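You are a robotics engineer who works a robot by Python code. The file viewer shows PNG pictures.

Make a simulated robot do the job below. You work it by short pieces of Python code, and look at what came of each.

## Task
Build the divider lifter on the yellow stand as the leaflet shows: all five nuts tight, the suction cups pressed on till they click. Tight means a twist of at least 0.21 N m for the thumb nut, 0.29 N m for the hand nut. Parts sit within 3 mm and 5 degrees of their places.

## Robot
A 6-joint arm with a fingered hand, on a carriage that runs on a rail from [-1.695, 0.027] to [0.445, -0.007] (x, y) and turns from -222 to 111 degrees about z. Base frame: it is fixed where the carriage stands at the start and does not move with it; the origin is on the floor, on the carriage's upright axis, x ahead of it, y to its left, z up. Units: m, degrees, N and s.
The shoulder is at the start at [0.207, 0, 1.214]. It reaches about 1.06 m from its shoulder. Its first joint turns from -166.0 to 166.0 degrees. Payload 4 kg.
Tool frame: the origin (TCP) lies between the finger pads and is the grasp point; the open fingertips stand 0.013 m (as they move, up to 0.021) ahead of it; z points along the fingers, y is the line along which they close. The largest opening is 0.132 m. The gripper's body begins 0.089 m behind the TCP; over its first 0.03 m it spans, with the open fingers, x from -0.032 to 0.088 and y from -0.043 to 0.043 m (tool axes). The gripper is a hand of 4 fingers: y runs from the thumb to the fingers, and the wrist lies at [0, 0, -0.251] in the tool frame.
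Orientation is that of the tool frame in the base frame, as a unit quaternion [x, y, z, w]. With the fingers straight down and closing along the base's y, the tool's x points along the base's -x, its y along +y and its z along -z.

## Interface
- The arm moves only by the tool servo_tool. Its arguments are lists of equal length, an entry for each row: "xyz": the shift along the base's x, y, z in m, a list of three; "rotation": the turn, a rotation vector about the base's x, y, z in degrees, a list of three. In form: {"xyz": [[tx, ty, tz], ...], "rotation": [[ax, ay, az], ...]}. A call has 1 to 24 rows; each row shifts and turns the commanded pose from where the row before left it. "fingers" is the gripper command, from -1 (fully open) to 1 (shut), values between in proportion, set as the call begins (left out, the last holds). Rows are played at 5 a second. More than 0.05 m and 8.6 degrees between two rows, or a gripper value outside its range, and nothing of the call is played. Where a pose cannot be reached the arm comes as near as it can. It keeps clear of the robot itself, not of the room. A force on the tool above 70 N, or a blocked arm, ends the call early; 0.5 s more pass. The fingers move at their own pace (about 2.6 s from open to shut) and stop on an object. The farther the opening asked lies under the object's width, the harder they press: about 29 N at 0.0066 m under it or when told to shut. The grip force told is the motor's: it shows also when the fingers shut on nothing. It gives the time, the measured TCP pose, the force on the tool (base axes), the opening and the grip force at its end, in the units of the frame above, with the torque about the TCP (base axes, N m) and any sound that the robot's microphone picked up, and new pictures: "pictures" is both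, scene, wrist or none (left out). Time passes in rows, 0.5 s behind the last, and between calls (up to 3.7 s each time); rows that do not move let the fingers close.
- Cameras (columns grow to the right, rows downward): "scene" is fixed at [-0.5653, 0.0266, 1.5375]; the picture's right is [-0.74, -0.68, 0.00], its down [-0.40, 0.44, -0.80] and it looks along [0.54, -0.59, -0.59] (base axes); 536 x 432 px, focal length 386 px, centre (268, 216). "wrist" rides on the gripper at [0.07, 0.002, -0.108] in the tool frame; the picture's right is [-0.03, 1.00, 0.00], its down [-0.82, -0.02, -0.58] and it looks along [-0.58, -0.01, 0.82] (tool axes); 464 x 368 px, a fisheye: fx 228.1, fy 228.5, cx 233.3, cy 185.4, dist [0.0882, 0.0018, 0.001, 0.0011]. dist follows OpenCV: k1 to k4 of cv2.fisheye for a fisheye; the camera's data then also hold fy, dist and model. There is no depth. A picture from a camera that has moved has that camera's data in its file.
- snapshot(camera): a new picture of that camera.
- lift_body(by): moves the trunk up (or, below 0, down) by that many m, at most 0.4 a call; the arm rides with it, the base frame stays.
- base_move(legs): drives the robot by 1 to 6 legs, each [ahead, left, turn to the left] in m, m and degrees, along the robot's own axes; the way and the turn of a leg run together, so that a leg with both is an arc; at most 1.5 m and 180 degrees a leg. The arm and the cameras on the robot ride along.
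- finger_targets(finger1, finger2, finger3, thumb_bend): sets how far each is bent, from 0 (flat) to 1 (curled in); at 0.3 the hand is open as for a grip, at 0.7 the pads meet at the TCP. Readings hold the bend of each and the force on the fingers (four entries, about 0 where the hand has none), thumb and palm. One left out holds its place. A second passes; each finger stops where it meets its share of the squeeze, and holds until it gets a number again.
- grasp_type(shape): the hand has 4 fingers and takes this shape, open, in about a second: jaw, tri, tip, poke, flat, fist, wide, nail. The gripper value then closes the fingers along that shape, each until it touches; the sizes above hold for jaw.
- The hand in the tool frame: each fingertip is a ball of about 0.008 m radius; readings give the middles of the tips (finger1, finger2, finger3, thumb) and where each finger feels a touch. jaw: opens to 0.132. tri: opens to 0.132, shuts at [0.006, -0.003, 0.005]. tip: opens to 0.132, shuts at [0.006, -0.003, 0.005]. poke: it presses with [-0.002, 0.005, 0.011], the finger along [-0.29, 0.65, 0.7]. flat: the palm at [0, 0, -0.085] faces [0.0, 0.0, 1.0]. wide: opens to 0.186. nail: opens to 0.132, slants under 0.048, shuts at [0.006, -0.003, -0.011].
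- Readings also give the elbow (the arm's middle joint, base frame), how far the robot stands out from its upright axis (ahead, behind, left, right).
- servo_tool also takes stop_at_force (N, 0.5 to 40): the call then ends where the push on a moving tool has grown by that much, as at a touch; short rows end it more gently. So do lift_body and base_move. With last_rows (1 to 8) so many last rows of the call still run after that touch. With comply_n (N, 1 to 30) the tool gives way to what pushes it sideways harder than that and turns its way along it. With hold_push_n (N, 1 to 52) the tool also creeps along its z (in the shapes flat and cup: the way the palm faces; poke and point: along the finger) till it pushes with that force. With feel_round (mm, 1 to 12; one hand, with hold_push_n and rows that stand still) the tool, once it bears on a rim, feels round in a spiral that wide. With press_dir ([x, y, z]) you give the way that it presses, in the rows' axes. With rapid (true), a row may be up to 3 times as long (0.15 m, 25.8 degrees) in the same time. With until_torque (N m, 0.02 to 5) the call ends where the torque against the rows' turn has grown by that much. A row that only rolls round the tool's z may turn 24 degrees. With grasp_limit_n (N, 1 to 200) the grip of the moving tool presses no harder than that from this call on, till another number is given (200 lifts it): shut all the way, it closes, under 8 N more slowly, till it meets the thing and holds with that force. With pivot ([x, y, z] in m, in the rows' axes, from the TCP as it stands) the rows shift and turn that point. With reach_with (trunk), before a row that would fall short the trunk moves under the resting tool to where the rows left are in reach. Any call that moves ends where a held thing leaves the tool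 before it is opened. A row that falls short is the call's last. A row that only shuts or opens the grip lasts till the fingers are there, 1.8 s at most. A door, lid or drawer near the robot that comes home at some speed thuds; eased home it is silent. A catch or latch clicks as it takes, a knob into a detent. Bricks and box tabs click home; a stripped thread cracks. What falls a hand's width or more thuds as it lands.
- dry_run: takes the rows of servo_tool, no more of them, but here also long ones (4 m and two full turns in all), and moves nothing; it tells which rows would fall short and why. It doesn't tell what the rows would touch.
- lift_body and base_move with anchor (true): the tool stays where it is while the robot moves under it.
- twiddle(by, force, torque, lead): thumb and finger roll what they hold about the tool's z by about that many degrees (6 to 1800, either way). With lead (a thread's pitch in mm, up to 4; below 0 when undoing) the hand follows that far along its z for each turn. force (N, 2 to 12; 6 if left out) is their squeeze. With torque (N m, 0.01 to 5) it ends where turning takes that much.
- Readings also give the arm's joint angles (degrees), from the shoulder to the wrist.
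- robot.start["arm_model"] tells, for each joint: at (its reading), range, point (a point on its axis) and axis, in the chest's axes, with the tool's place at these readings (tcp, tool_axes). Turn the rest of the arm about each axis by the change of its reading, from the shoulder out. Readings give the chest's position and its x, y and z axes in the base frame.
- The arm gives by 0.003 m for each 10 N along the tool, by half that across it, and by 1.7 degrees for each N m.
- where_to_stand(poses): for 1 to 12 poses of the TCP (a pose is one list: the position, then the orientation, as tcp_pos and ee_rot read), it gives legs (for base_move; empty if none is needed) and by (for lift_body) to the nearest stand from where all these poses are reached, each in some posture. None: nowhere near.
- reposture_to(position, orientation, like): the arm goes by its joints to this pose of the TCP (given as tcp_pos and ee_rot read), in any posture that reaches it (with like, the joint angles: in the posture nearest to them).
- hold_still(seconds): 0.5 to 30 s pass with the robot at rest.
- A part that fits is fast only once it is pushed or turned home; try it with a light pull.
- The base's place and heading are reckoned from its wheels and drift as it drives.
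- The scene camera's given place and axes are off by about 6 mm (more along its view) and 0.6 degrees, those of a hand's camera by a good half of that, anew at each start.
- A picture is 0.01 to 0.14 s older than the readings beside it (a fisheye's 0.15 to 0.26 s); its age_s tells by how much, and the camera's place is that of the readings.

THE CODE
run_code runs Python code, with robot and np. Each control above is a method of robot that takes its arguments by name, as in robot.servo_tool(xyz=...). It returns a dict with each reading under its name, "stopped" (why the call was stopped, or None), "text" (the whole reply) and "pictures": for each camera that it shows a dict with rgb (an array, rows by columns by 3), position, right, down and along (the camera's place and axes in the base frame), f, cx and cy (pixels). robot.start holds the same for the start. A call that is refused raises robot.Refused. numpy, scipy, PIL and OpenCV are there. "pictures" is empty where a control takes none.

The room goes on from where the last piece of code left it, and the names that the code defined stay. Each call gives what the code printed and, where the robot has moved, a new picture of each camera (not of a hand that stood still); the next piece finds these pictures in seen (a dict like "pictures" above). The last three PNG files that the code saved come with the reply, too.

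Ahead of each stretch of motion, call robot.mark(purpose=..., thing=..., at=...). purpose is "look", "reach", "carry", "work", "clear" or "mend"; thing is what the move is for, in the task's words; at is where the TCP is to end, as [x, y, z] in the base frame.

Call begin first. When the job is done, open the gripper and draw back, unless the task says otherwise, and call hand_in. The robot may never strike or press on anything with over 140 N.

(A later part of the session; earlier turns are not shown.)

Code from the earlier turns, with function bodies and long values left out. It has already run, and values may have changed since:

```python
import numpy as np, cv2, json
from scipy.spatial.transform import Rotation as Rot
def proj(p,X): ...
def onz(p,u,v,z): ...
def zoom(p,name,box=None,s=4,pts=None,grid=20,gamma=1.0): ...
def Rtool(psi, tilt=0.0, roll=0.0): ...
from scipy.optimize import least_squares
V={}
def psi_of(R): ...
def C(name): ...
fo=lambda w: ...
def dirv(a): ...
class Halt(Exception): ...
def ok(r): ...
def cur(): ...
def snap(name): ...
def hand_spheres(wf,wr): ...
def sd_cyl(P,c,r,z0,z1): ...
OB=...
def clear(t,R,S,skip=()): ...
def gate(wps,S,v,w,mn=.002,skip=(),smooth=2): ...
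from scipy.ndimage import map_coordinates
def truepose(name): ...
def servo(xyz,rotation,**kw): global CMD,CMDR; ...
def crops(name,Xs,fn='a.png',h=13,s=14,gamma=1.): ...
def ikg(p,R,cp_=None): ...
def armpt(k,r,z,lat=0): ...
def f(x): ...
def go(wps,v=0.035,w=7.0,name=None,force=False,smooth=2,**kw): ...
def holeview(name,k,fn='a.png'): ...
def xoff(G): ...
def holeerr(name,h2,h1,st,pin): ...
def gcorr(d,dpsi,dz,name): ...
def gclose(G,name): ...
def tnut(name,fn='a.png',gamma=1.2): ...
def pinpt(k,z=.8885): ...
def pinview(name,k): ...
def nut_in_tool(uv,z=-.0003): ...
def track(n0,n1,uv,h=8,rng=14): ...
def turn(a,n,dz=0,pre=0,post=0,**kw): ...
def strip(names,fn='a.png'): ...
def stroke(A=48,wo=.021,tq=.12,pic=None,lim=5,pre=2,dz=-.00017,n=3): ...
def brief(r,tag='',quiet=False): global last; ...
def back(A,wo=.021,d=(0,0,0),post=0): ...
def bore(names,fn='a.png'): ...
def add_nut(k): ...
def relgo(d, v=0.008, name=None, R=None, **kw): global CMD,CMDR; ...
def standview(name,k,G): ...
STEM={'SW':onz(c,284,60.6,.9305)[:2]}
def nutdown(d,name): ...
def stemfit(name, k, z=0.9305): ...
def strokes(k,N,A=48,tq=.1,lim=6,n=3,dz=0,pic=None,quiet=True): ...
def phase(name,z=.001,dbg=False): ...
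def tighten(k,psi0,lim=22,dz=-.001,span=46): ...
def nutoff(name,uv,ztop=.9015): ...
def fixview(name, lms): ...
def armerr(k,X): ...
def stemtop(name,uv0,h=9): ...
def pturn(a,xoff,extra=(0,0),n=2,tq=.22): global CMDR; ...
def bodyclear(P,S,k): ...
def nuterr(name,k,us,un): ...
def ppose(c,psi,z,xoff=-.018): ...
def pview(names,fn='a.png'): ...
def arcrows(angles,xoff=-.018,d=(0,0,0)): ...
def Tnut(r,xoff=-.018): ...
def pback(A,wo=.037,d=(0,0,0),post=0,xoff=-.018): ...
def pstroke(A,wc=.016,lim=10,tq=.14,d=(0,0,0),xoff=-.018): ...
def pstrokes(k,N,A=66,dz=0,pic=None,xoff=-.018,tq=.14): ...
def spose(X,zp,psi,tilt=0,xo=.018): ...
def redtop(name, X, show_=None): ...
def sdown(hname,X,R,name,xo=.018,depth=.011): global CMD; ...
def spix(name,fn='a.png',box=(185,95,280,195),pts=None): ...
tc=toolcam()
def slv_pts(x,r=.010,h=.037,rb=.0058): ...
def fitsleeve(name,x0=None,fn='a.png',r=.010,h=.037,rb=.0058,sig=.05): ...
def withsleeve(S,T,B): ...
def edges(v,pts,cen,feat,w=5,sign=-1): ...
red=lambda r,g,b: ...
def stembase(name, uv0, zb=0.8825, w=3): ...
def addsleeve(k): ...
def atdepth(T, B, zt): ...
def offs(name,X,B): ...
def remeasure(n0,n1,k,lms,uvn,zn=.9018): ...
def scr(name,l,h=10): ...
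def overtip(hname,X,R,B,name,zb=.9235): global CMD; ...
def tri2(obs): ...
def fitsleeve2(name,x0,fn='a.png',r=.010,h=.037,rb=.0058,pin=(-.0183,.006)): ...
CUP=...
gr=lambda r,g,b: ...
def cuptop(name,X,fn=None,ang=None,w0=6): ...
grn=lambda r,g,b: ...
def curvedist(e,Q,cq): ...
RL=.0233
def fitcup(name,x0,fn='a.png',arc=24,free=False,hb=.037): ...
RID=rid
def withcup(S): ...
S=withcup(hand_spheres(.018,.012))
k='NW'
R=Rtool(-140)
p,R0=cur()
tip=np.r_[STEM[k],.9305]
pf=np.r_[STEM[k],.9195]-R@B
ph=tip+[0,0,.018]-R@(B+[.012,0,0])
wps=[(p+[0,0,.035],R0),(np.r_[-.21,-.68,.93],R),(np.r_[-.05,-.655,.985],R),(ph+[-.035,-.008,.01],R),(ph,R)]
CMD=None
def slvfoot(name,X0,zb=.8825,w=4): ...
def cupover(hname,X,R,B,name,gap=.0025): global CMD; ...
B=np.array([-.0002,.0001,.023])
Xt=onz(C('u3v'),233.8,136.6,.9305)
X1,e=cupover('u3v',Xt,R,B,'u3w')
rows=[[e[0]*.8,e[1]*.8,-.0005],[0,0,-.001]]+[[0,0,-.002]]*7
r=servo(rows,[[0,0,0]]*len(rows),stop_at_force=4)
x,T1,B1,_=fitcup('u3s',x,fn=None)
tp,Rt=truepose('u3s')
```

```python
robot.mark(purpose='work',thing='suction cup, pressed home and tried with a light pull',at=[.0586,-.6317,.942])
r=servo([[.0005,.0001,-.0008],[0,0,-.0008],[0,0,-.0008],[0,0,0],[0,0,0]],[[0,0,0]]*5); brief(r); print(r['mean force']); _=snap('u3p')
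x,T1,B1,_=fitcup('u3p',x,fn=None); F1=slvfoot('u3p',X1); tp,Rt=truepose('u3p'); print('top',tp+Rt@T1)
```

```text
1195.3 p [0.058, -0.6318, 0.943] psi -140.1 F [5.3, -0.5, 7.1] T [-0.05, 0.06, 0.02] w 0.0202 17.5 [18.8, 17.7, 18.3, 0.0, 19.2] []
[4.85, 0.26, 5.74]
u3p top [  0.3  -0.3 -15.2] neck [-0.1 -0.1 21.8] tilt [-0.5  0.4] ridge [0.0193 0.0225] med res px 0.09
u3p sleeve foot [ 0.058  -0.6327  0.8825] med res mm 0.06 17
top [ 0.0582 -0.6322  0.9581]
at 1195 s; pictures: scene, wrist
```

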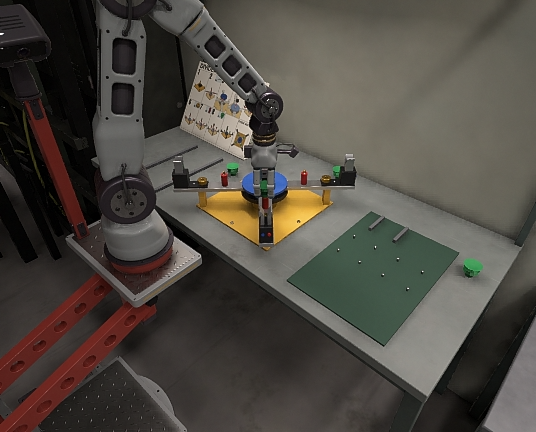

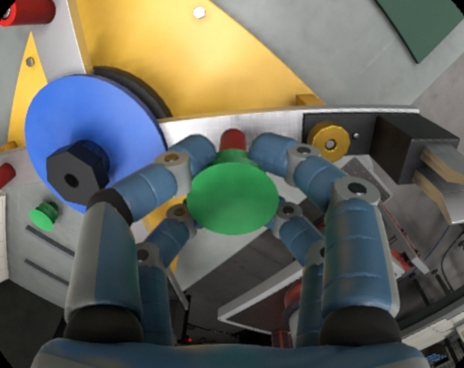

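```python
r=servo([[.0004,0,.0012],[0,0,.0012],[0,0,.001],[0,0,0],[0,0,0]],[[0,0,0]]*5); brief(r); print(r['mean force']); _=snap('u3q')
x,T1,B1,_=fitcup('u3q',x,fn=None); F1=slvfoot('u3q',X1); tp,Rt=truepose('u3q'); print('top',tp+Rt@T1)
```

```text
1196.8 p [0.0582, -0.6318, 0.9433] psi -140.1 F [-0.9, 0.3, -2.1] T [-0.05, 0.03, 0.04] w 0.0202 18.4 [20.8, 17.6, 16.9, 0.1, 19.0] []
[-0.04, -0.21, -3.16]
u3q top [  0.4  -0.2 -14.9] neck [ 0.2 -0.  22.1] tilt [-0.4  0.2] ridge [0.0193 0.0225] med res px 0.12
u3q sleeve foot [ 0.058  -0.6327  0.8825] med res mm 0.07 17
top [ 0.0583 -0.6322  0.9582]
at 1197 s; pictures: scene, wrist
```

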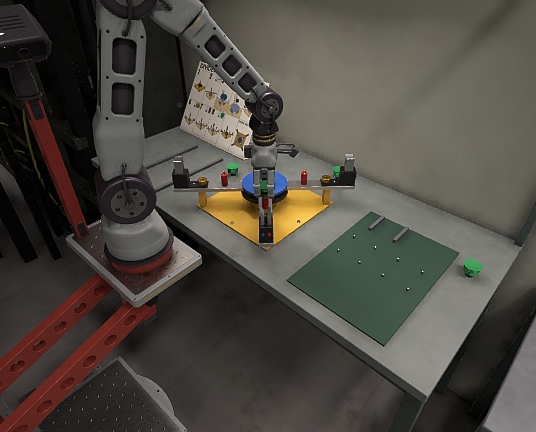

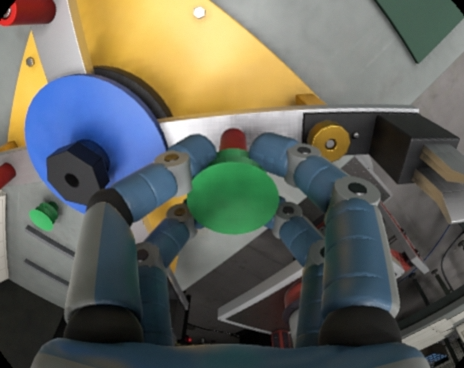

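```python
robot.mark(purpose='clear',thing='suction cup',at=[.06,-.633,.99])
r=servo([[0,0,-.001],[0,0,0],[0,0,0]],[[0,0,0]]*3,fingers=fo(.06)); brief(r); _=snap('u3o')
fixview('u3o',{l:scr('u3o',l,9) for l in('scrW','scrS')})
c=C('u3o'); zoom(V['u3o'],'a.png',(290,90,464,230),5,pts=np.array([proj(c,armpt('NW',.1945,.9018)),proj(c,armpt('NW',.218,.8935))]+[proj(c,armpt('NW',r_,.9315,l)) for r_ in(.238,.283) for l in(-.0175,.0175)]),grid=10,gamma=.7)
def addcup(k): OB['cup'+k]=lambda P,c=STEM[k].copy(): np.minimum(np.minimum(sd_cyl(P,c,.0235,.953,.9585),sd_cyl(P,c,.0195,.932,.955)),sd_cyl(P,c,.01,.9195,.935))
addcup('NW')
S=hand_spheres(.06,.06); Xc=CUP['cup1'].copy(); Xc[2]=.8385
print(cuptop('v4u',Xc.copy()))
for psi in (-170,-155,-140,-120,-100,-80):
    print(psi,clear(Xc-[0,0,.012],Rtool(psi),S,('cup1',))[:3],np.round(ikg(Xc-[0,0,.012],Rtool(psi))[0]))
```

```text
1197.9 p [0.0582, -0.6319, 0.9434] psi -140.1 F [0.5, 0.6, 0.1] T [-0.02, 0.01, 0.0] w 0.0431 0.0 [0.0, 0.0, 0.1, 0.0, 0.0] []
fix mm [ 0.1 -0.1  0.2] deg [-0.02 -0.01  0.18] {'scrW': [198.7, 11.8], 'scrS': [29.4, 61.2]}
v4u cup top [ 0.3601 -0.783   0.8385] r 0.0227 med res mm 0.10
(array([ 0.3601, -0.783 ,  0.8385]), np.float64(0.022710806012211322))
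-170 [(np.float64(0.0125), 'table'), (np.float64(0.0276), 'plate'), (np.float64(0.0322), 'slvSE')] [ -18.   34.    0.  113.    0.   33. -171.]
-155 [(np.float64(0.0125), 'table'), (np.float64(0.0203), 'plate'), (np.float64(0.0266), 'tnSE')] [-18.  34.   0. 113.   0.  33. 174.]
-140 [(np.float64(0.0125), 'table'), (np.float64(0.0153), 'plate'), (np.float64(0.0201), 'tnSE')] [-18.  34.   0. 113.   0.  33. 159.]
-120 [(np.float64(0.0124), 'plate'), (np.float64(0.0125), 'table'), (np.float64(0.0132), 'gSEb')] [-18.  34.   0. 113.   0.  33. 139.]
-100 [(np.float64(0.0125), 'table'), (np.float64(0.0135), 'plate'), (np.float64(0.0166), 'gSEb')] [-18.  34.   0. 113.   0.  33. 119.]
-80 [(np.float64(0.0125), 'table'), (np.float64(0.0135), 'plate'), (np.float64(0.0249), 'barSE')] [-18.  34.   0. 113.   0.  33.  99.]
at 1198 s; pictures: scene, wrist, a.png
```

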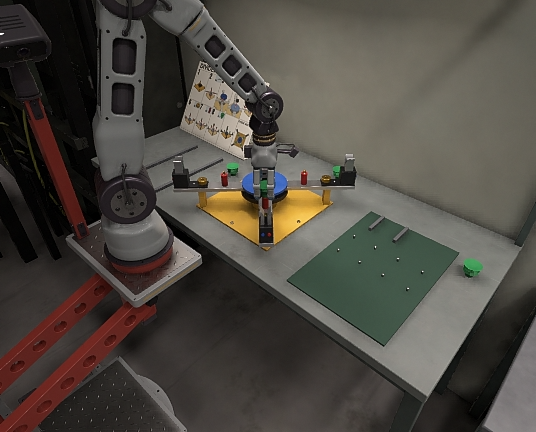

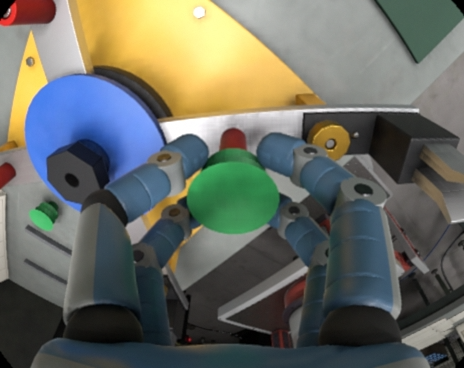

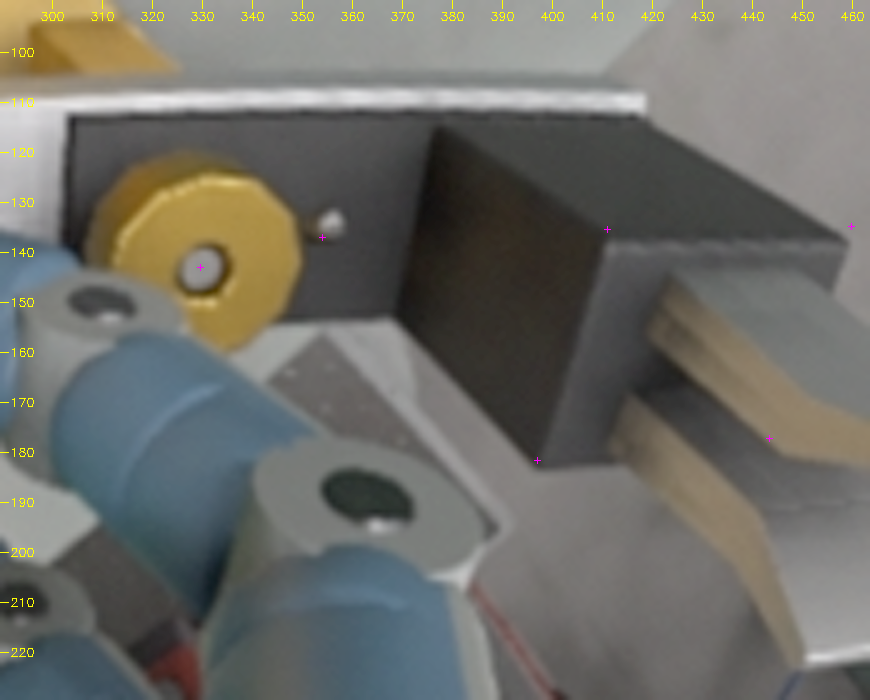

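```python
p,R0=cur(); Xc=np.array([.3605,-.7835,.8385]); Rg=Rtool(-136)
pg=Xc-[0,0,.012]; hov=pg+[0,0,.042]-.004*Rg[:,0]
wps=[(p+[0,0,.035],R0),(p+[.025,-.012,.058],R0),(np.r_[.23,-.715,.99],Rg),(hov+[-.025,.012,.06],Rg),(hov,Rg)]
gate(wps,S,.03,6,mn=.003,skip=('cup1',))
robot.mark(purpose='reach',thing='suction cup',at=[round(float(v),4) for v in pg])
CMD=None
r=ok(go(wps,v=.03,w=6,name='u1h'))
Xc,rr=cuptop('u1h',Xc,'a.png')
```

```text
clearance 0.008 cupNW row 1 of 17
1202.0 [0.3643, -0.7811, 0.8679] [-1.0, 0.1, -0.2] [-0.03, 0.03, 0.0] 0.0604 0.1 psi -135.95 z [-0.002 -0.001] q [-18.3, 29.9, 0.0, 112.3, -0.3, 37.8, 155.5] m-cmd [ 0.6 -0.3 -0.4]
   | mean force: [0.21, -0.27, -0.09]
   err mm [ 0.9 -0.4 -0.6]
u1h cup top [ 0.3611 -0.7851  0.8385] r 0.0229 med res mm 0.11
at 1202 s; pictures: scene, wrist, a.png
```

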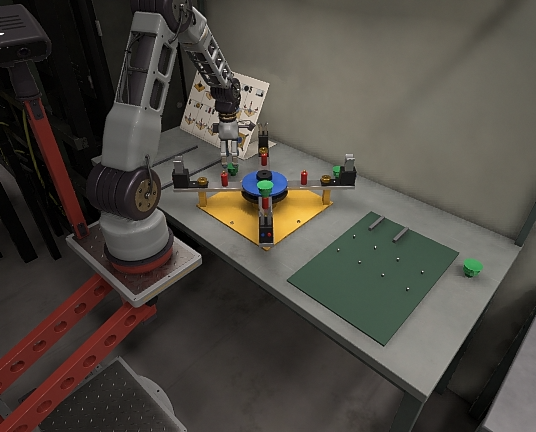

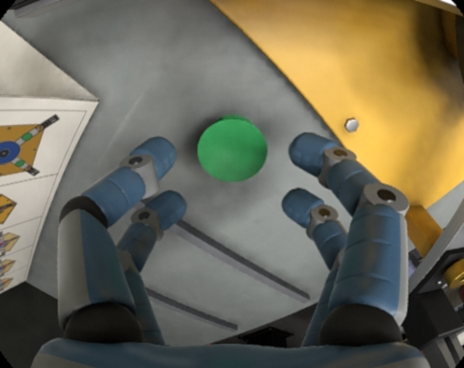

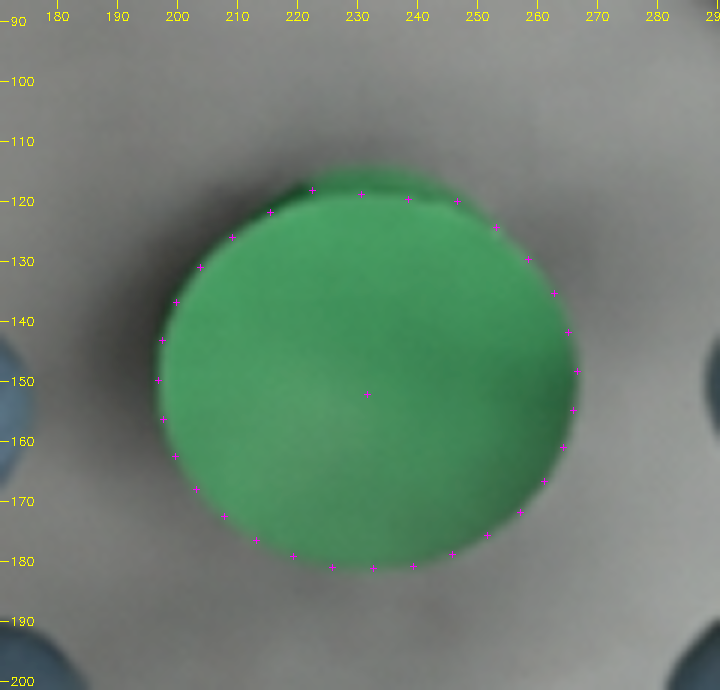

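```python
def cuppick(h,Xc,Rg,g,c_,depth=.014):
    global CMD
    tp,_=truepose(h); d=Xc-[0,0,depth]-tp; print('d',np.round(d,4))
    p,_=cur(); CMD=p+.5*(CMD-p)
    r=ok(go([(p+d*[1,1,.4],Rg),(p+d,Rg)],v=.009,name=g))
    X2,rr=cuptop(g,Xc); tp,Rt=truepose(g); T0=Rt.T@(X2-tp); x,T,B,_=fitcup(g,[*T0,0,0],arc=60,fn='b.png')
    e=.5*(T+T0); print('offset',np.round(e*1e3,1))
    if np.abs(e[:2]).max()>.004: raise Halt('offset')
    d=Rg@[e[0]-.0004,e[1],0]; d[2]=0
    if np.linalg.norm(d)<.001: d*=0
    r=servo([d.tolist()]+[[0,0,0]]*5,[[0,0,0]]*6,fingers=1,grasp_limit_n=18); brief(r); print(r['touch'])
    snap(c_); return fitcup(c_,[.0006,0,-.0148,0,0])
x,T,B,_=cuppick('u1h',Xc,Rg,'u1g','u1c')
```

```text
d [-0.0037 -0.0044 -0.0436]
1203.9 [0.3604, -0.7864, 0.8238] [-0.1, -0.4, -0.3] [-0.01, 0.02, 0.0] 0.0604 0.0 psi -135.95 z [-0.002 -0.001] q [-17.7, 34.6, 0.0, 112.5, -0.3, 32.8, 154.9] m-cmd [-0.  -0.7 -0.4]
   | mean force: [-0.02, 0.42, 0.2]
   err mm [-0.2 -0.9 -0.5]
u1g cup top [ 0.3602 -0.7855  0.8385] r 0.0227 med res mm 0.10
u1g top [ -2.6   0.1 -11.3] neck [-2.9  0.  25.7] tilt [-0.5 -0.1] ridge [0.0193 0.0225] med res px 0.10
offset [ -1.4   0.2 -12.7]
 1205.6 p [0.3629, -0.7862, 0.8248] psi -136.0 F [-0.3, -0.7, 0.2] T [-0.03, 0.06, 0.01] w 0.0194 0.0 [1.0, 0.9, 0.3, 0.1, 1.5] []
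[[0.0145, 0.0137, 0.0051], [-0.0132, 0.0145, 0.0037], None, [0.0141, -0.0113, 0.0052]]
u1c top [ -1.4   0.9 -11.9] neck [-0.7  0.8 25.1] tilt [ 1.1 -0.2] ridge [0.0193 0.0225] med res px 0.11
at 1206 s; pictures: scene, wrist, b.png, a.png
```

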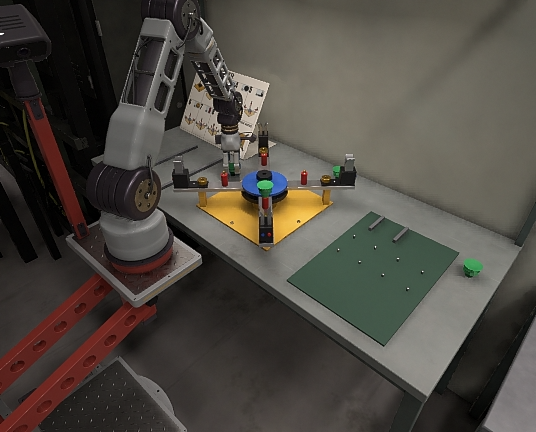

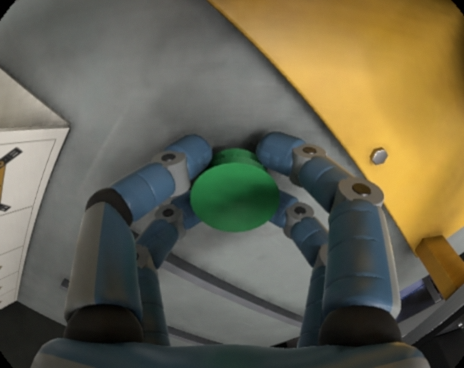

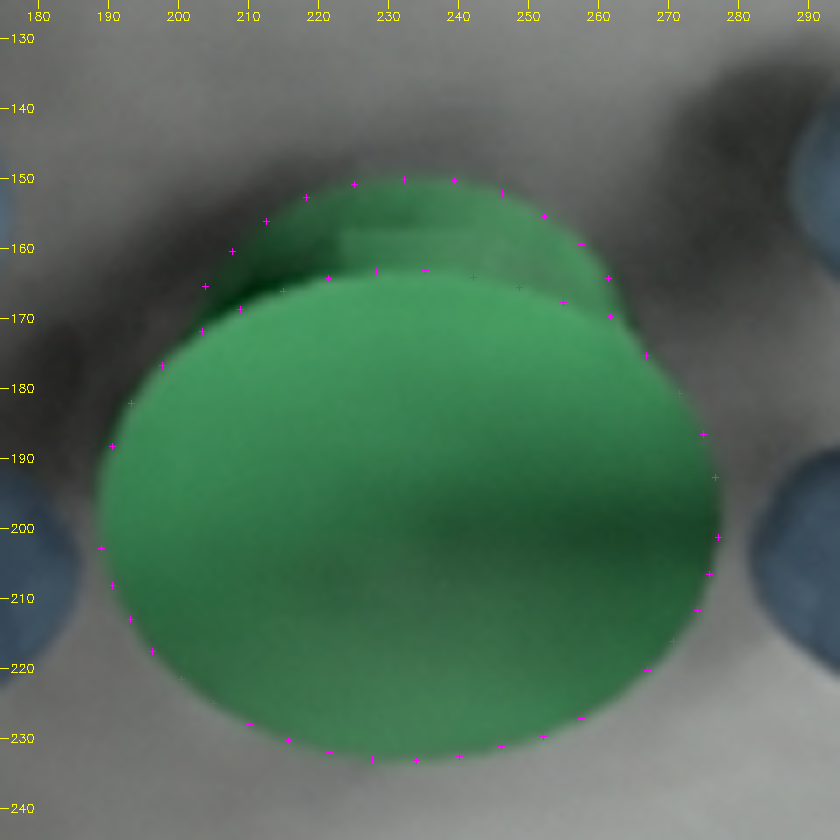

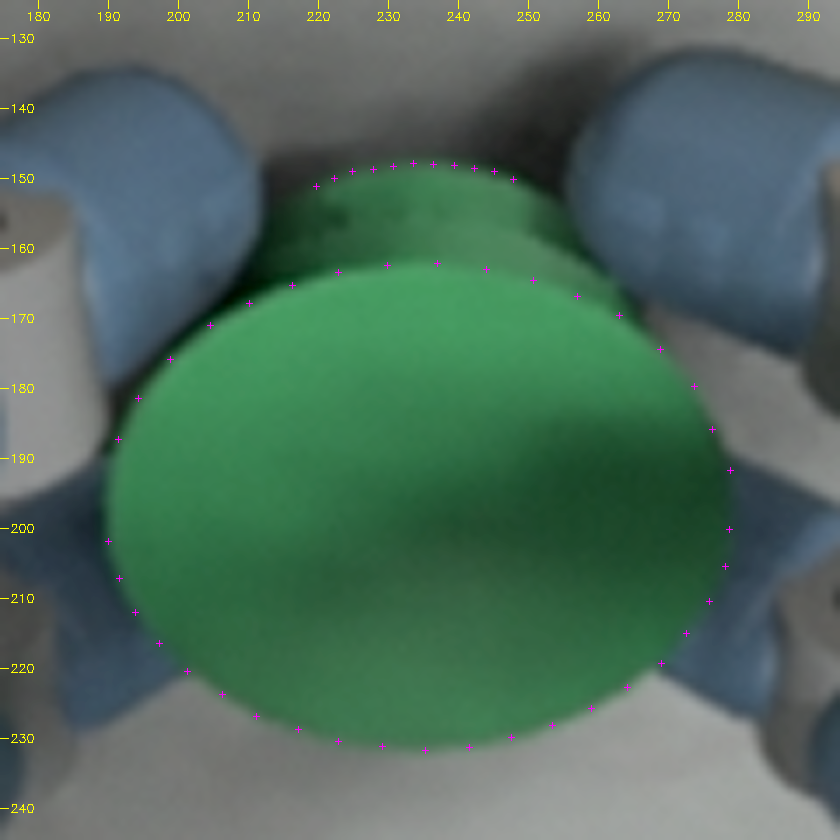

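```python
r=servo([[0,0,0]]*2,[[0,0,0]]*2,fingers=1,grasp_limit_n=18); brief(r); print(r['fingertips'],r['touch'])
_=snap('u1d'); x,T,B,_=fitcup('u1d',[.0006,0,-.0138,0,0])
crops('u1h',[np.r_[STEM['NW'],.94]],'b.png',h=25,s=12,gamma=.7) if 0<proj(C('u1h'),np.r_[STEM['NW'],.94])[0]<464 else None
```

```text
1206.5 p [0.3629, -0.7862, 0.8247] psi -136.0 F [0.3, 0.8, -0.3] T [-0.01, -0.02, -0.02] w 0.0149 13.4 [15.5, 9.3, 15.4, 0.0, 9.2] []
[[0.0182, 0.0152, 0.0042], [-0.0181, 0.0121, 0.0027], [-0.0177, -0.0159, 0.003], [0.018, -0.0083, 0.0019]] [[0.0152, 0.0129, 0.0036], [-0.0175, 0.0107, 0.003], [-0.0151, -0.0127, 0.0034], [0.0167, -0.0076, 0.0023]]
u1d top [ -0.2  -0.5 -13.4] neck [-4.8  1.7 23.2] tilt [-7.2  3.4] ridge [0.0193 0.0225] med res px 0.43
at 1206 s; pictures: scene, wrist, a.png
```

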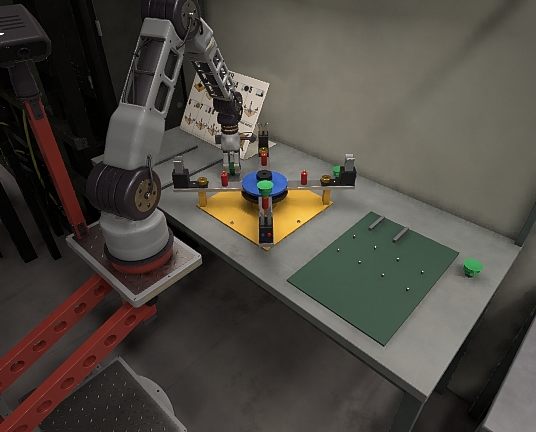

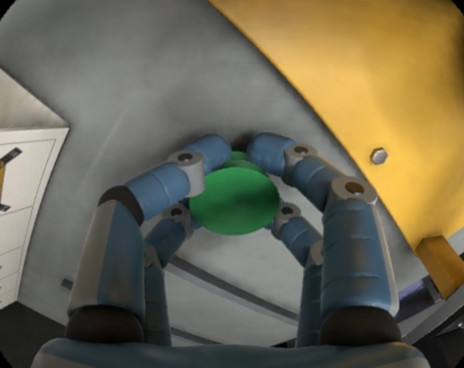

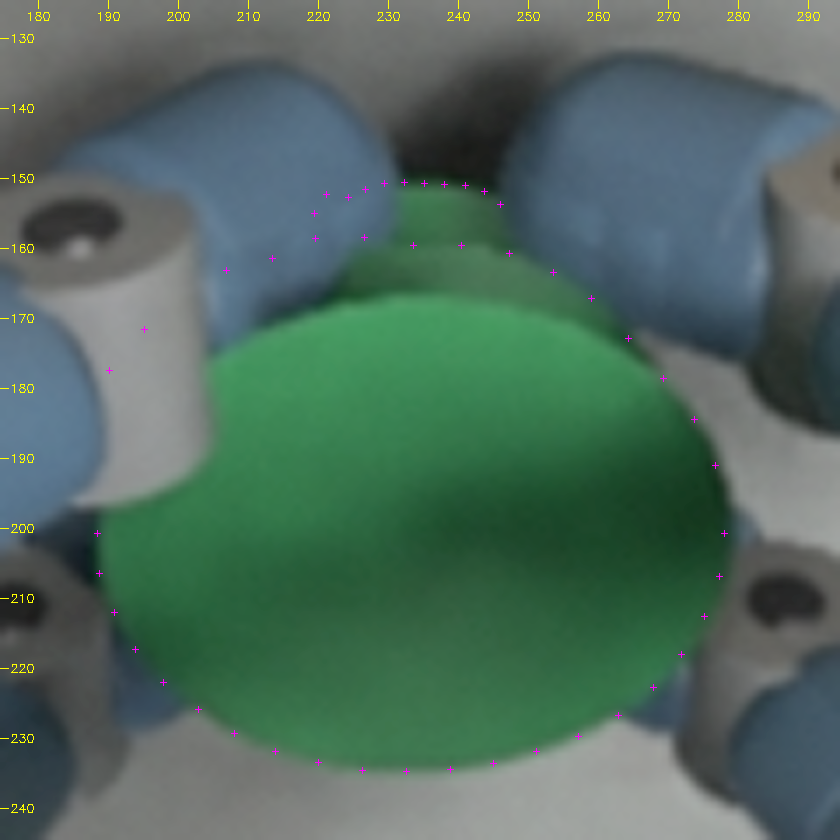

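```python
def fitcup(name,x0,fn='a.png',arc=24,free=False,hb=.037):
    v=V[name]; x=np.array(x0,float); A=np.arange(0,360,1.5); rid=list(RID); im=v['rgb'].astype(float)
    G=(im[...,1]-np.maximum(im[...,0],im[...,2]))/(im[...,1]+15)
    def keep(e,cen):
        if not len(e): return e
        d=(e-cen)/np.linalg.norm(e-cen,axis=1)[:,None]; q=e-2.5*d; return e[map_coordinates(G,[q[:,1],q[:,0]],order=1)>.15]
    for w in (5,3,2,2):
        T,_,ring=slv_pts(x); ax=np.array([x[3],x[4],1]); ax/=np.linalg.norm(ax)
        e1=edges(v,proj(tc,ring(T,RL,np.r_[np.arange(90,271,9),-66,-56,56,66,76])),proj(tc,T),grn,w=w,sign=-1)
        e2=edges(v,proj(tc,ring(T,RL,np.arange(-36,37,8))),proj(tc,T),grn,w=min(w,3),sign=-1); e1=keep(np.vstack([e1,e2]) if len(e2) else e1,proj(tc,T))
        c2=T+rid[1]*ax; e3=keep(edges(v,proj(tc,ring(c2,rid[0],np.linspace(-arc,arc,13))),proj(tc,c2),grn,w=w,sign=-1),proj(tc,c2))
        def f(y):
            T,_,ring=slv_pts(y); ax=np.array([y[3],y[4],1]); ax/=np.linalg.norm(ax); rr,hh=(y[5],y[6]) if free else rid; c2=T+hh*ax
            return np.r_[curvedist(e1,proj(tc,ring(T,RL,A)),proj(tc,T))/.25,curvedist(e3,proj(tc,ring(c2,rr,A)),proj(tc,c2))/.25,y[3:5]/.1]
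        s=least_squares(f,np.r_[x,rid] if free else x,x_scale=([.001]*3+[.03]*2+[.001]*2)[:7 if free else 5],loss='cauchy'); x=s.x[:5]
        if free: rid=list(s.x[5:])
    T=x[:3]; ax=np.array([x[3],x[4],1]); ax/=np.linalg.norm(ax); B=T+hb*ax
    print(name,'top',np.round(T*1e3,1),'neck',np.round(B*1e3,1),'tilt',np.round(np.degrees(x[3:5]),1),'med res px %.2f'%(.25*np.median(np.abs(s.fun))),len(e1),len(e3))
    if fn: zoom(v,fn,(175,125,295,245),7,pts=np.vstack([e1,e3]),grid=10,gamma=.8)
    return x,T,B,rid
x,T,B,_=fitcup('u1d',[-.003,0,-.0125,.05,0])
for n in ('u3g','u3c','u3v','u3s'): fitcup(n,[.0006,0,-.0138,0,0],fn=None)
fitcup('u1g',[-.002,0,-.0118,0,0],fn=None,arc=60);
```

```text
u1d top [ -2.2   0.7 -14.3] neck [-0.7 -0.1 22.7] tilt [ 2.4 -1.2] med res px 0.11 34 7
u3g top [  0.3  -0.1 -12.8] neck [ 0.3 -0.3 24.2] tilt [-0.1 -0.2] med res px 0.11 36 13
u3c top [  0.9   0.2 -14.7] neck [ 0.1  0.  22.3] tilt [-1.2 -0.2] med res px 0.07 36 13
u3v top [  0.2   0.1 -14. ] neck [-1.1  0.3 23. ] tilt [-2.   0.2] med res px 0.21 36 13
u3s top [  0.3  -0.2 -14.8] neck [ 0.1  0.2 22.1] tilt [-0.3  0.5] med res px 0.11 36 13
u1g top [ -2.7   0.1 -11.2] neck [-2.9  0.2 25.8] tilt [-0.4  0.2] med res px 0.10 36 13
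at 1206 s; pictures: a.png
```

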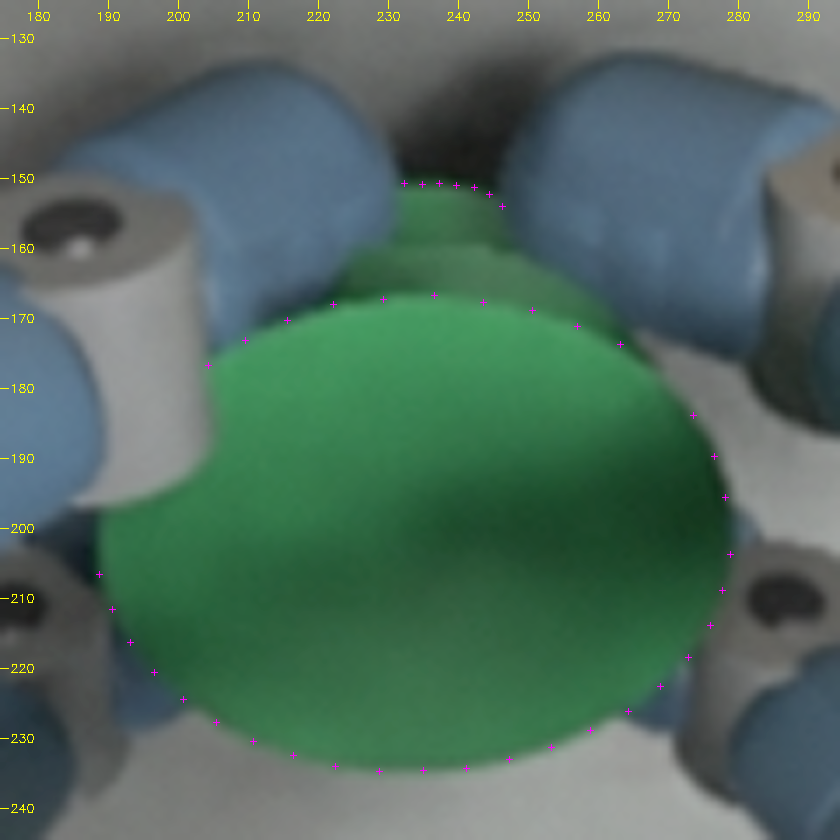

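```python
def uprightR(psi,x,f=.8):
    ax=np.array([f*x[3],f*x[4],1.]); ax/=np.linalg.norm(ax)
    return Rtool(psi)@Rot.align_vectors([[0,0,1.]],[ax])[0].as_matrix()
OB.pop('cup1',None)
S=withcup(hand_spheres(.018,.012))
k='NE'; R=uprightR(-130,x); p,R0=cur(); STEM['NE']=np.array([.2339,-.6343]); tip=np.r_[STEM[k],.9305]; pf=np.r_[STEM[k],.9195]-R@B
ph=tip+[0,0,.018]-R@B-.016*dirv(-130)
print(R@(B-T)/.037,clear(pf,R,hand_spheres(.06,.06),('stem'+k,'slv'+k))[:3])
wps=[(p+[0,0,.04],R0),(np.r_[.345,-.76,.94],R),(np.r_[.28,-.665,.985],R),(ph,R)]
gate(wps,S,.026,6,mn=.004,skip=('table',))
robot.mark(purpose='carry',thing='suction cup to its stem',at=[round(float(v),4) for v in pf])
CMD=None
r=ok(go(wps,v=.026,w=6,name='u1v'))
x,T1,B1,_=fitcup('u1v',x,fn='a.png')
spix('u1v','b.png',(195,75,275,175),pts=np.array([proj(C('u1v'),X) for X in [tip,np.r_[STEM[k],.9195]]]))
```

```text
[-0.0022 -0.0092 -1.    ] [(np.float64(0.0457), 'disc'), (np.float64(0.0501), 'tnNE'), (np.float64(0.0505), 'barNE')]
clearance 0.019 stemNE row 13 of 14
1209.8 [0.2421, -0.621, 0.9713] [-0.9, -0.1, -0.5] [-0.01, 0.0, 0.02] 0.015 13.2 psi -130.22 z [0.011 0.038] q [-6.4, 0.5, 0.0, 136.0, 1.2, 45.7, 136.8] m-cmd [-1.   1.6  0.1]
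   | mean force: [-0.56, 0.29, 0.0]
   | touch: [[0.0146, 0.0124, 0.0037], [-0.0177, 0.0112, 0.0035], [-0.0149, -0.0118, 0.0027], [0.0171, -0.0072, 0.0022]]
   err mm [-1.4  2.3  0.1]
u1v top [ -2.4   1.1 -14.6] neck [-1.1 -0.8 22.3] tilt [ 2.1 -2.9] med res px 0.11 34 7
at 1210 s; pictures: scene, wrist, a.png, b.png
```

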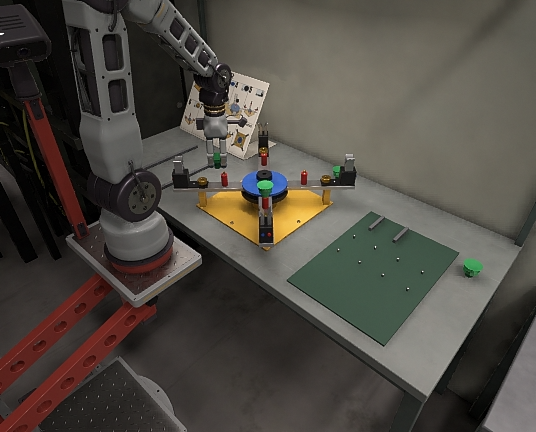

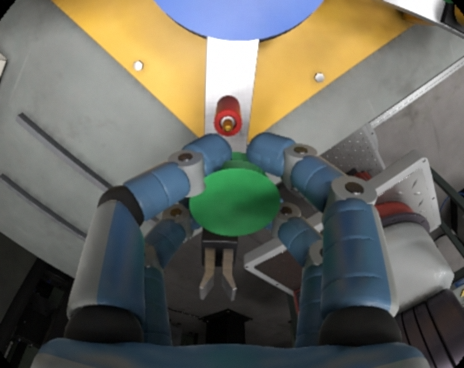

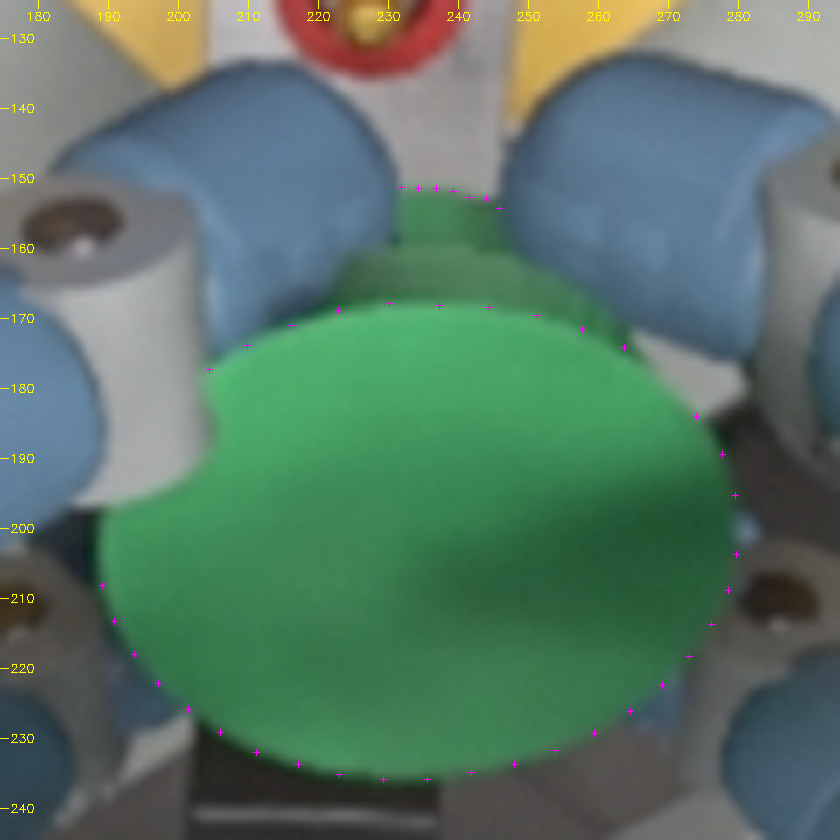

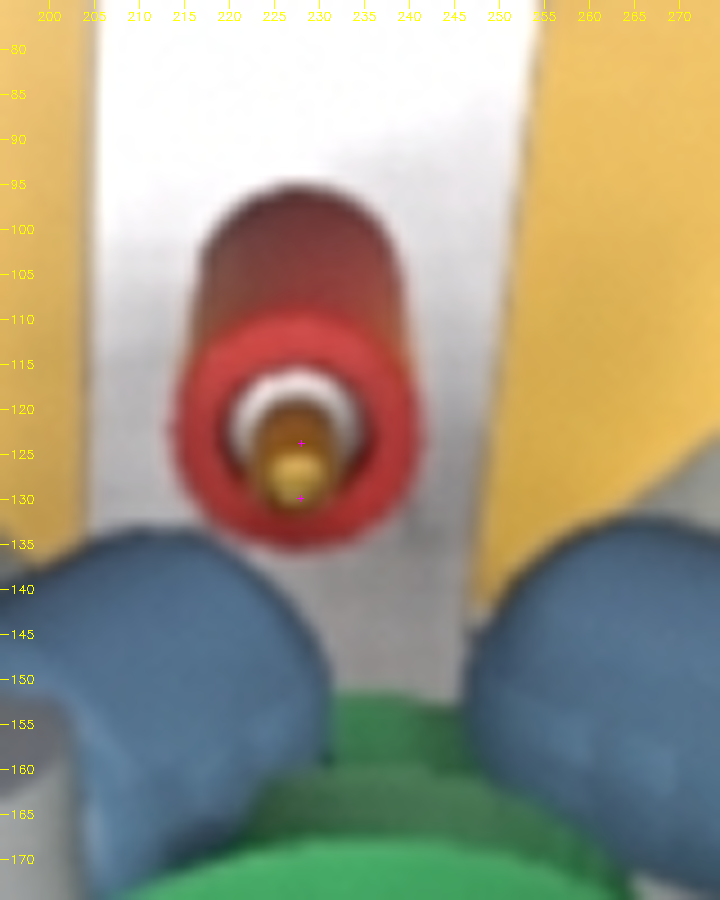

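```python
B=B1+[0,0,.0005]; R=uprightR(-130,x)
Xt=onz(C('u1v'),227.3,127.8,.9305); print(Xt,onz(C('u1v'),227.5,122.3,.9195))
X1,e=cupover('u1v',Xt,R,B,'u1w')
x,T1,B1,_=fitcup('u1w',x,fn=None); tp,Rt=truepose('u1w'); e=X1-(tp+Rt@B1); print(np.round(e*1e3,1),Rt@(B1-T1)/.037)
spix('u1w','b.png',(195,95,275,175))
```

```text
[ 0.2332 -0.6357  0.9305] [ 0.2334 -0.6353  0.9195]
u1v sleeve foot [ 0.2336 -0.635   0.8825] med res mm 0.10 17
d [-0.0103 -0.0164 -0.0152]
1211.9 [0.2303, -0.6391, 0.9549] [0.1, -0.2, -0.2] [0.01, -0.03, 0.02] 0.0144 13.1 psi -129.72 z [-0.008  0.049] q [-4.9, 4.5, 0.0, 134.3, -0.3, 44.0, 135.8] m-cmd [-1.7 -1.3 -1.2]
   | mean force: [-0.18, -0.21, -0.38]
   | touch: [[0.0151, 0.0121, 0.0029], [-0.0175, 0.0112, 0.003], [-0.0156, -0.0129, 0.003], [0.0171, -0.0073, 0.0029]]
   err mm [-1.5 -1.7 -1.2]
u1w sleeve foot [ 0.233  -0.6347  0.8825] med res mm 0.06 17
tip - neck, world mm [ 1.4  1.9 -2.3] tool [-2.3  0.1  0.1]
u1w top [ -2.3   0.7 -14.8] neck [-0.9 -0.8 22.2] tilt [ 2.1 -2.5] med res px 0.11 34 6
[ 1.4  2.  -2.9] [-0.     -0.0067 -1.    ]
at 1212 s; pictures: scene, wrist, b.png
```

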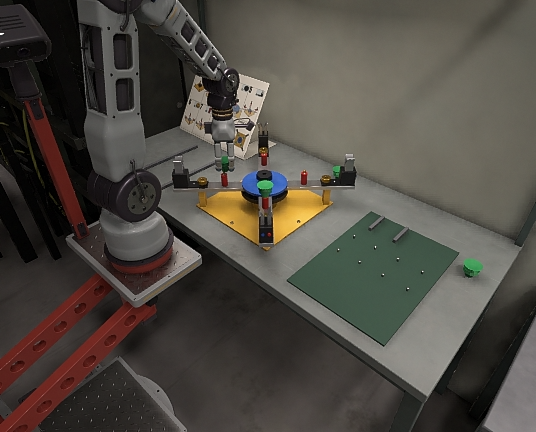

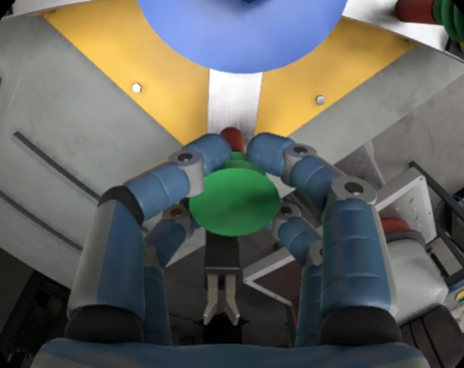

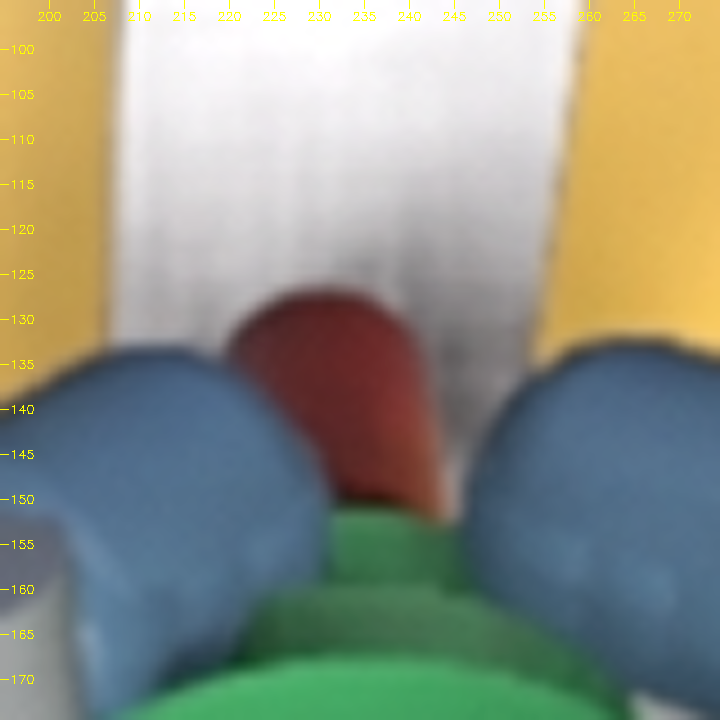

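```python
rows=[[e[0]*.5,e[1]*.5,0],[e[0]*.5,e[1]*.5,-.0005],[0,0,-.001]]+[[0,0,-.002]]*7
r=servo(rows,[[0,0,0]]*len(rows),stop_at_force=5); brief(r); _=snap('u1s')
x,T1,B1,_=fitcup('u1s',x,fn=None); F1=slvfoot('u1s',X1); tp,Rt=truepose('u1s'); print('top',tp+Rt@T1,'neck',tp+Rt@B1)
spix('u1s','b.png',(195,95,275,175))
```

```text
1214.7 p [0.2323, -0.6372, 0.9431] psi -129.7 F [1.6, -0.4, 0.1] T [0.03, -0.03, 0.04] w 0.0143 17.7 [20.9, 13.2, 22.0, 0.0, 14.5] ['heard: snap', "stopped in row 10: the force on the tool changed by as much as was asked; the commanded pose now lies on the row's line, as far along as the tool got"]
u1s top [ -2.    0.4 -15.3] neck [-1.  -0.9 21.6] tilt [ 1.6 -2. ] med res px 0.13 34 6
u1s sleeve foot [ 0.2335 -0.6355  0.8825] med res mm 0.03 17
top [ 0.2336 -0.6355  0.9589] neck [ 0.2338 -0.6352  0.9219]
at 1215 s; pictures: scene, wrist, b.png
```

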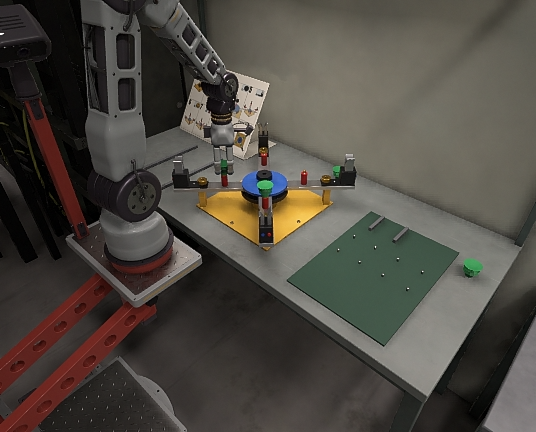

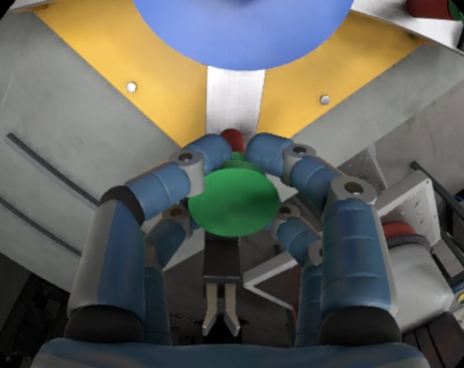

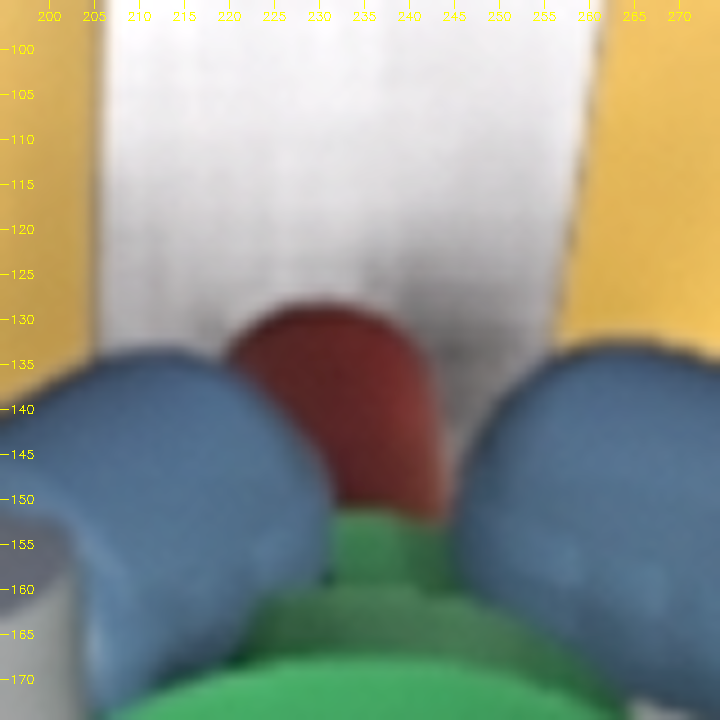

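```python
def presspull(n,k,lat=(0,0)):
    global x
    p,_=cur()
    robot.mark(purpose='work',thing='suction cup, pressed home and tried with a light pull',at=[round(float(v),4) for v in p])
    r=servo([[lat[0],lat[1],-.0008],[0,0,-.0008],[0,0,-.0008],[0,0,0],[0,0,0]],[[0,0,0]]*5); brief(r); f=r['mean force']; print('press',f); snap(n+'p')
    x,T1,B1,_=fitcup(n+'p',x,fn=None); tp,Rt=truepose(n+'p'); print('top',tp+Rt@T1)
    up=min(max((f[2]+3.2)/2650,.002),.005)
    r=servo([[0,0,up/3]]*3+[[0,0,0]]*2,[[0,0,0]]*5); brief(r); print('pull',r['mean force']); snap(n+'q')
    x,T1,B1,_=fitcup(n+'q',x,fn=None); tp,Rt=truepose(n+'q'); print('top',tp+Rt@T1); return r
r=presspull('u1','NE',(.0004,-.0001))
```

```text
1216.2 p [0.2322, -0.6371, 0.9427] psi -129.7 F [1.1, -0.4, 3.4] T [0.06, -0.04, 0.01] w 0.0144 18.0 [21.2, 13.0, 22.6, 0.1, 13.9] []
press [1.81, -0.64, 4.27]
u1p top [ -2.    0.3 -15.7] neck [-1.  -1.1 21.2] tilt [ 1.5 -2.1] med res px 0.15 34 6
top [ 0.2335 -0.6355  0.9589]
 1217.7 p [0.2323, -0.6372, 0.9431] psi -129.7 F [0.1, -0.7, -2.2] T [0.01, -0.03, -0.01] w 0.0143 14.1 [18.3, 10.8, 17.8, 0.0, 11.7] []
pull [-0.45, -0.45, -2.01]
u1q top [ -2.1   0.4 -15. ] neck [-1.1 -0.9 22. ] tilt [ 1.5 -2.1] med res px 0.13 34 7
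top [ 0.2336 -0.6354  0.9586]
at 1218 s; pictures: scene, wrist
```

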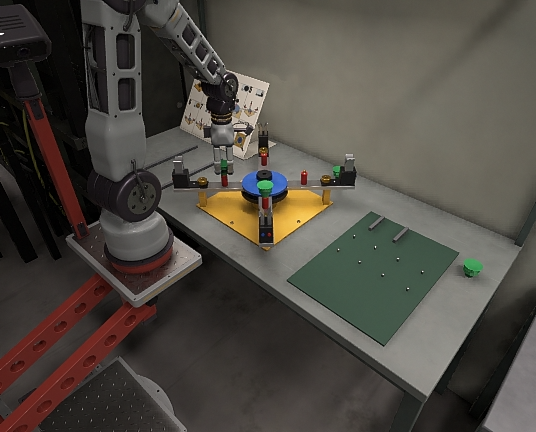

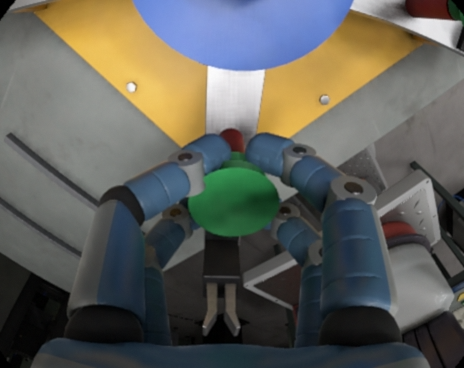

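```python
fixview('u1q',{l:scr('u1q',l,10) for l in('scrE','scrN')})
c=C('u1q'); zoom(V['u1q'],'a.png',(185,230,260,345),8,pts=np.array([proj(c,armpt('NE',r_,.9315,l)) for r_ in(.238,.283) for l in(-.0175,0,.0175)]+[proj(c,armpt('NE',.2605,.977,0))]),grid=5,gamma=.6)
im=V['u1q']['rgb'].astype(float).mean(2)
for vv in (274,276,278,292,300): print(vv,np.round(im[vv,198:246]).astype(int).tolist())
```

```text
fix mm [ 0.3  0.6 -0.9] deg [ 0.07 -0.03  0.01] {'scrE': [130.7, 87.0], 'scrN': [324.4, 99.3]}
274 [44, 44, 46, 46, 34, 27, 27, 27, 27, 28, 28, 27, 28, 28, 27, 28, 27, 27, 28, 28, 29, 28, 28, 28, 27, 28, 27, 30, 28, 27, 28, 28, 28, 28, 29, 28, 28, 28, 27, 27, 27, 28, 34, 40, 50, 66, 79, 85]
276 [46, 46, 45, 43, 39, 46, 66, 80, 80, 79, 76, 74, 66, 65, 67, 71, 73, 72, 72, 71, 73, 74, 73, 74, 74, 72, 73, 73, 71, 72, 70, 71, 68, 69, 68, 67, 64, 64, 62, 61, 56, 47, 38, 38, 51, 68, 80, 88]
278 [45, 47, 46, 45, 39, 36, 39, 39, 40, 40, 40, 41, 42, 42, 42, 42, 43, 44, 45, 45, 46, 45, 47, 48, 48, 48, 48, 50, 50, 50, 49, 50, 51, 52, 51, 53, 53, 54, 55, 54, 54, 49, 41, 39, 49, 67, 81, 88]
292 [40, 41, 42, 41, 37, 28, 24, 25, 42, 72, 82, 82, 79, 78, 79, 78, 78, 80, 67, 40, 12, 7, 9, 9, 7, 8, 28, 55, 75, 84, 84, 84, 84, 85, 86, 88, 83, 60, 31, 25, 30, 31, 31, 30, 30, 31, 30, 29]
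300 [42, 43, 42, 41, 42, 42, 41, 41, 45, 71, 90, 92, 90, 89, 88, 88, 90, 88, 75, 57, 46, 45, 45, 46, 46, 40, 40, 61, 83, 90, 91, 91, 91, 92, 92, 94, 88, 65, 43, 39, 40, 39, 39, 36, 34, 33, 32, 30]
at 1218 s; pictures: a.png
```

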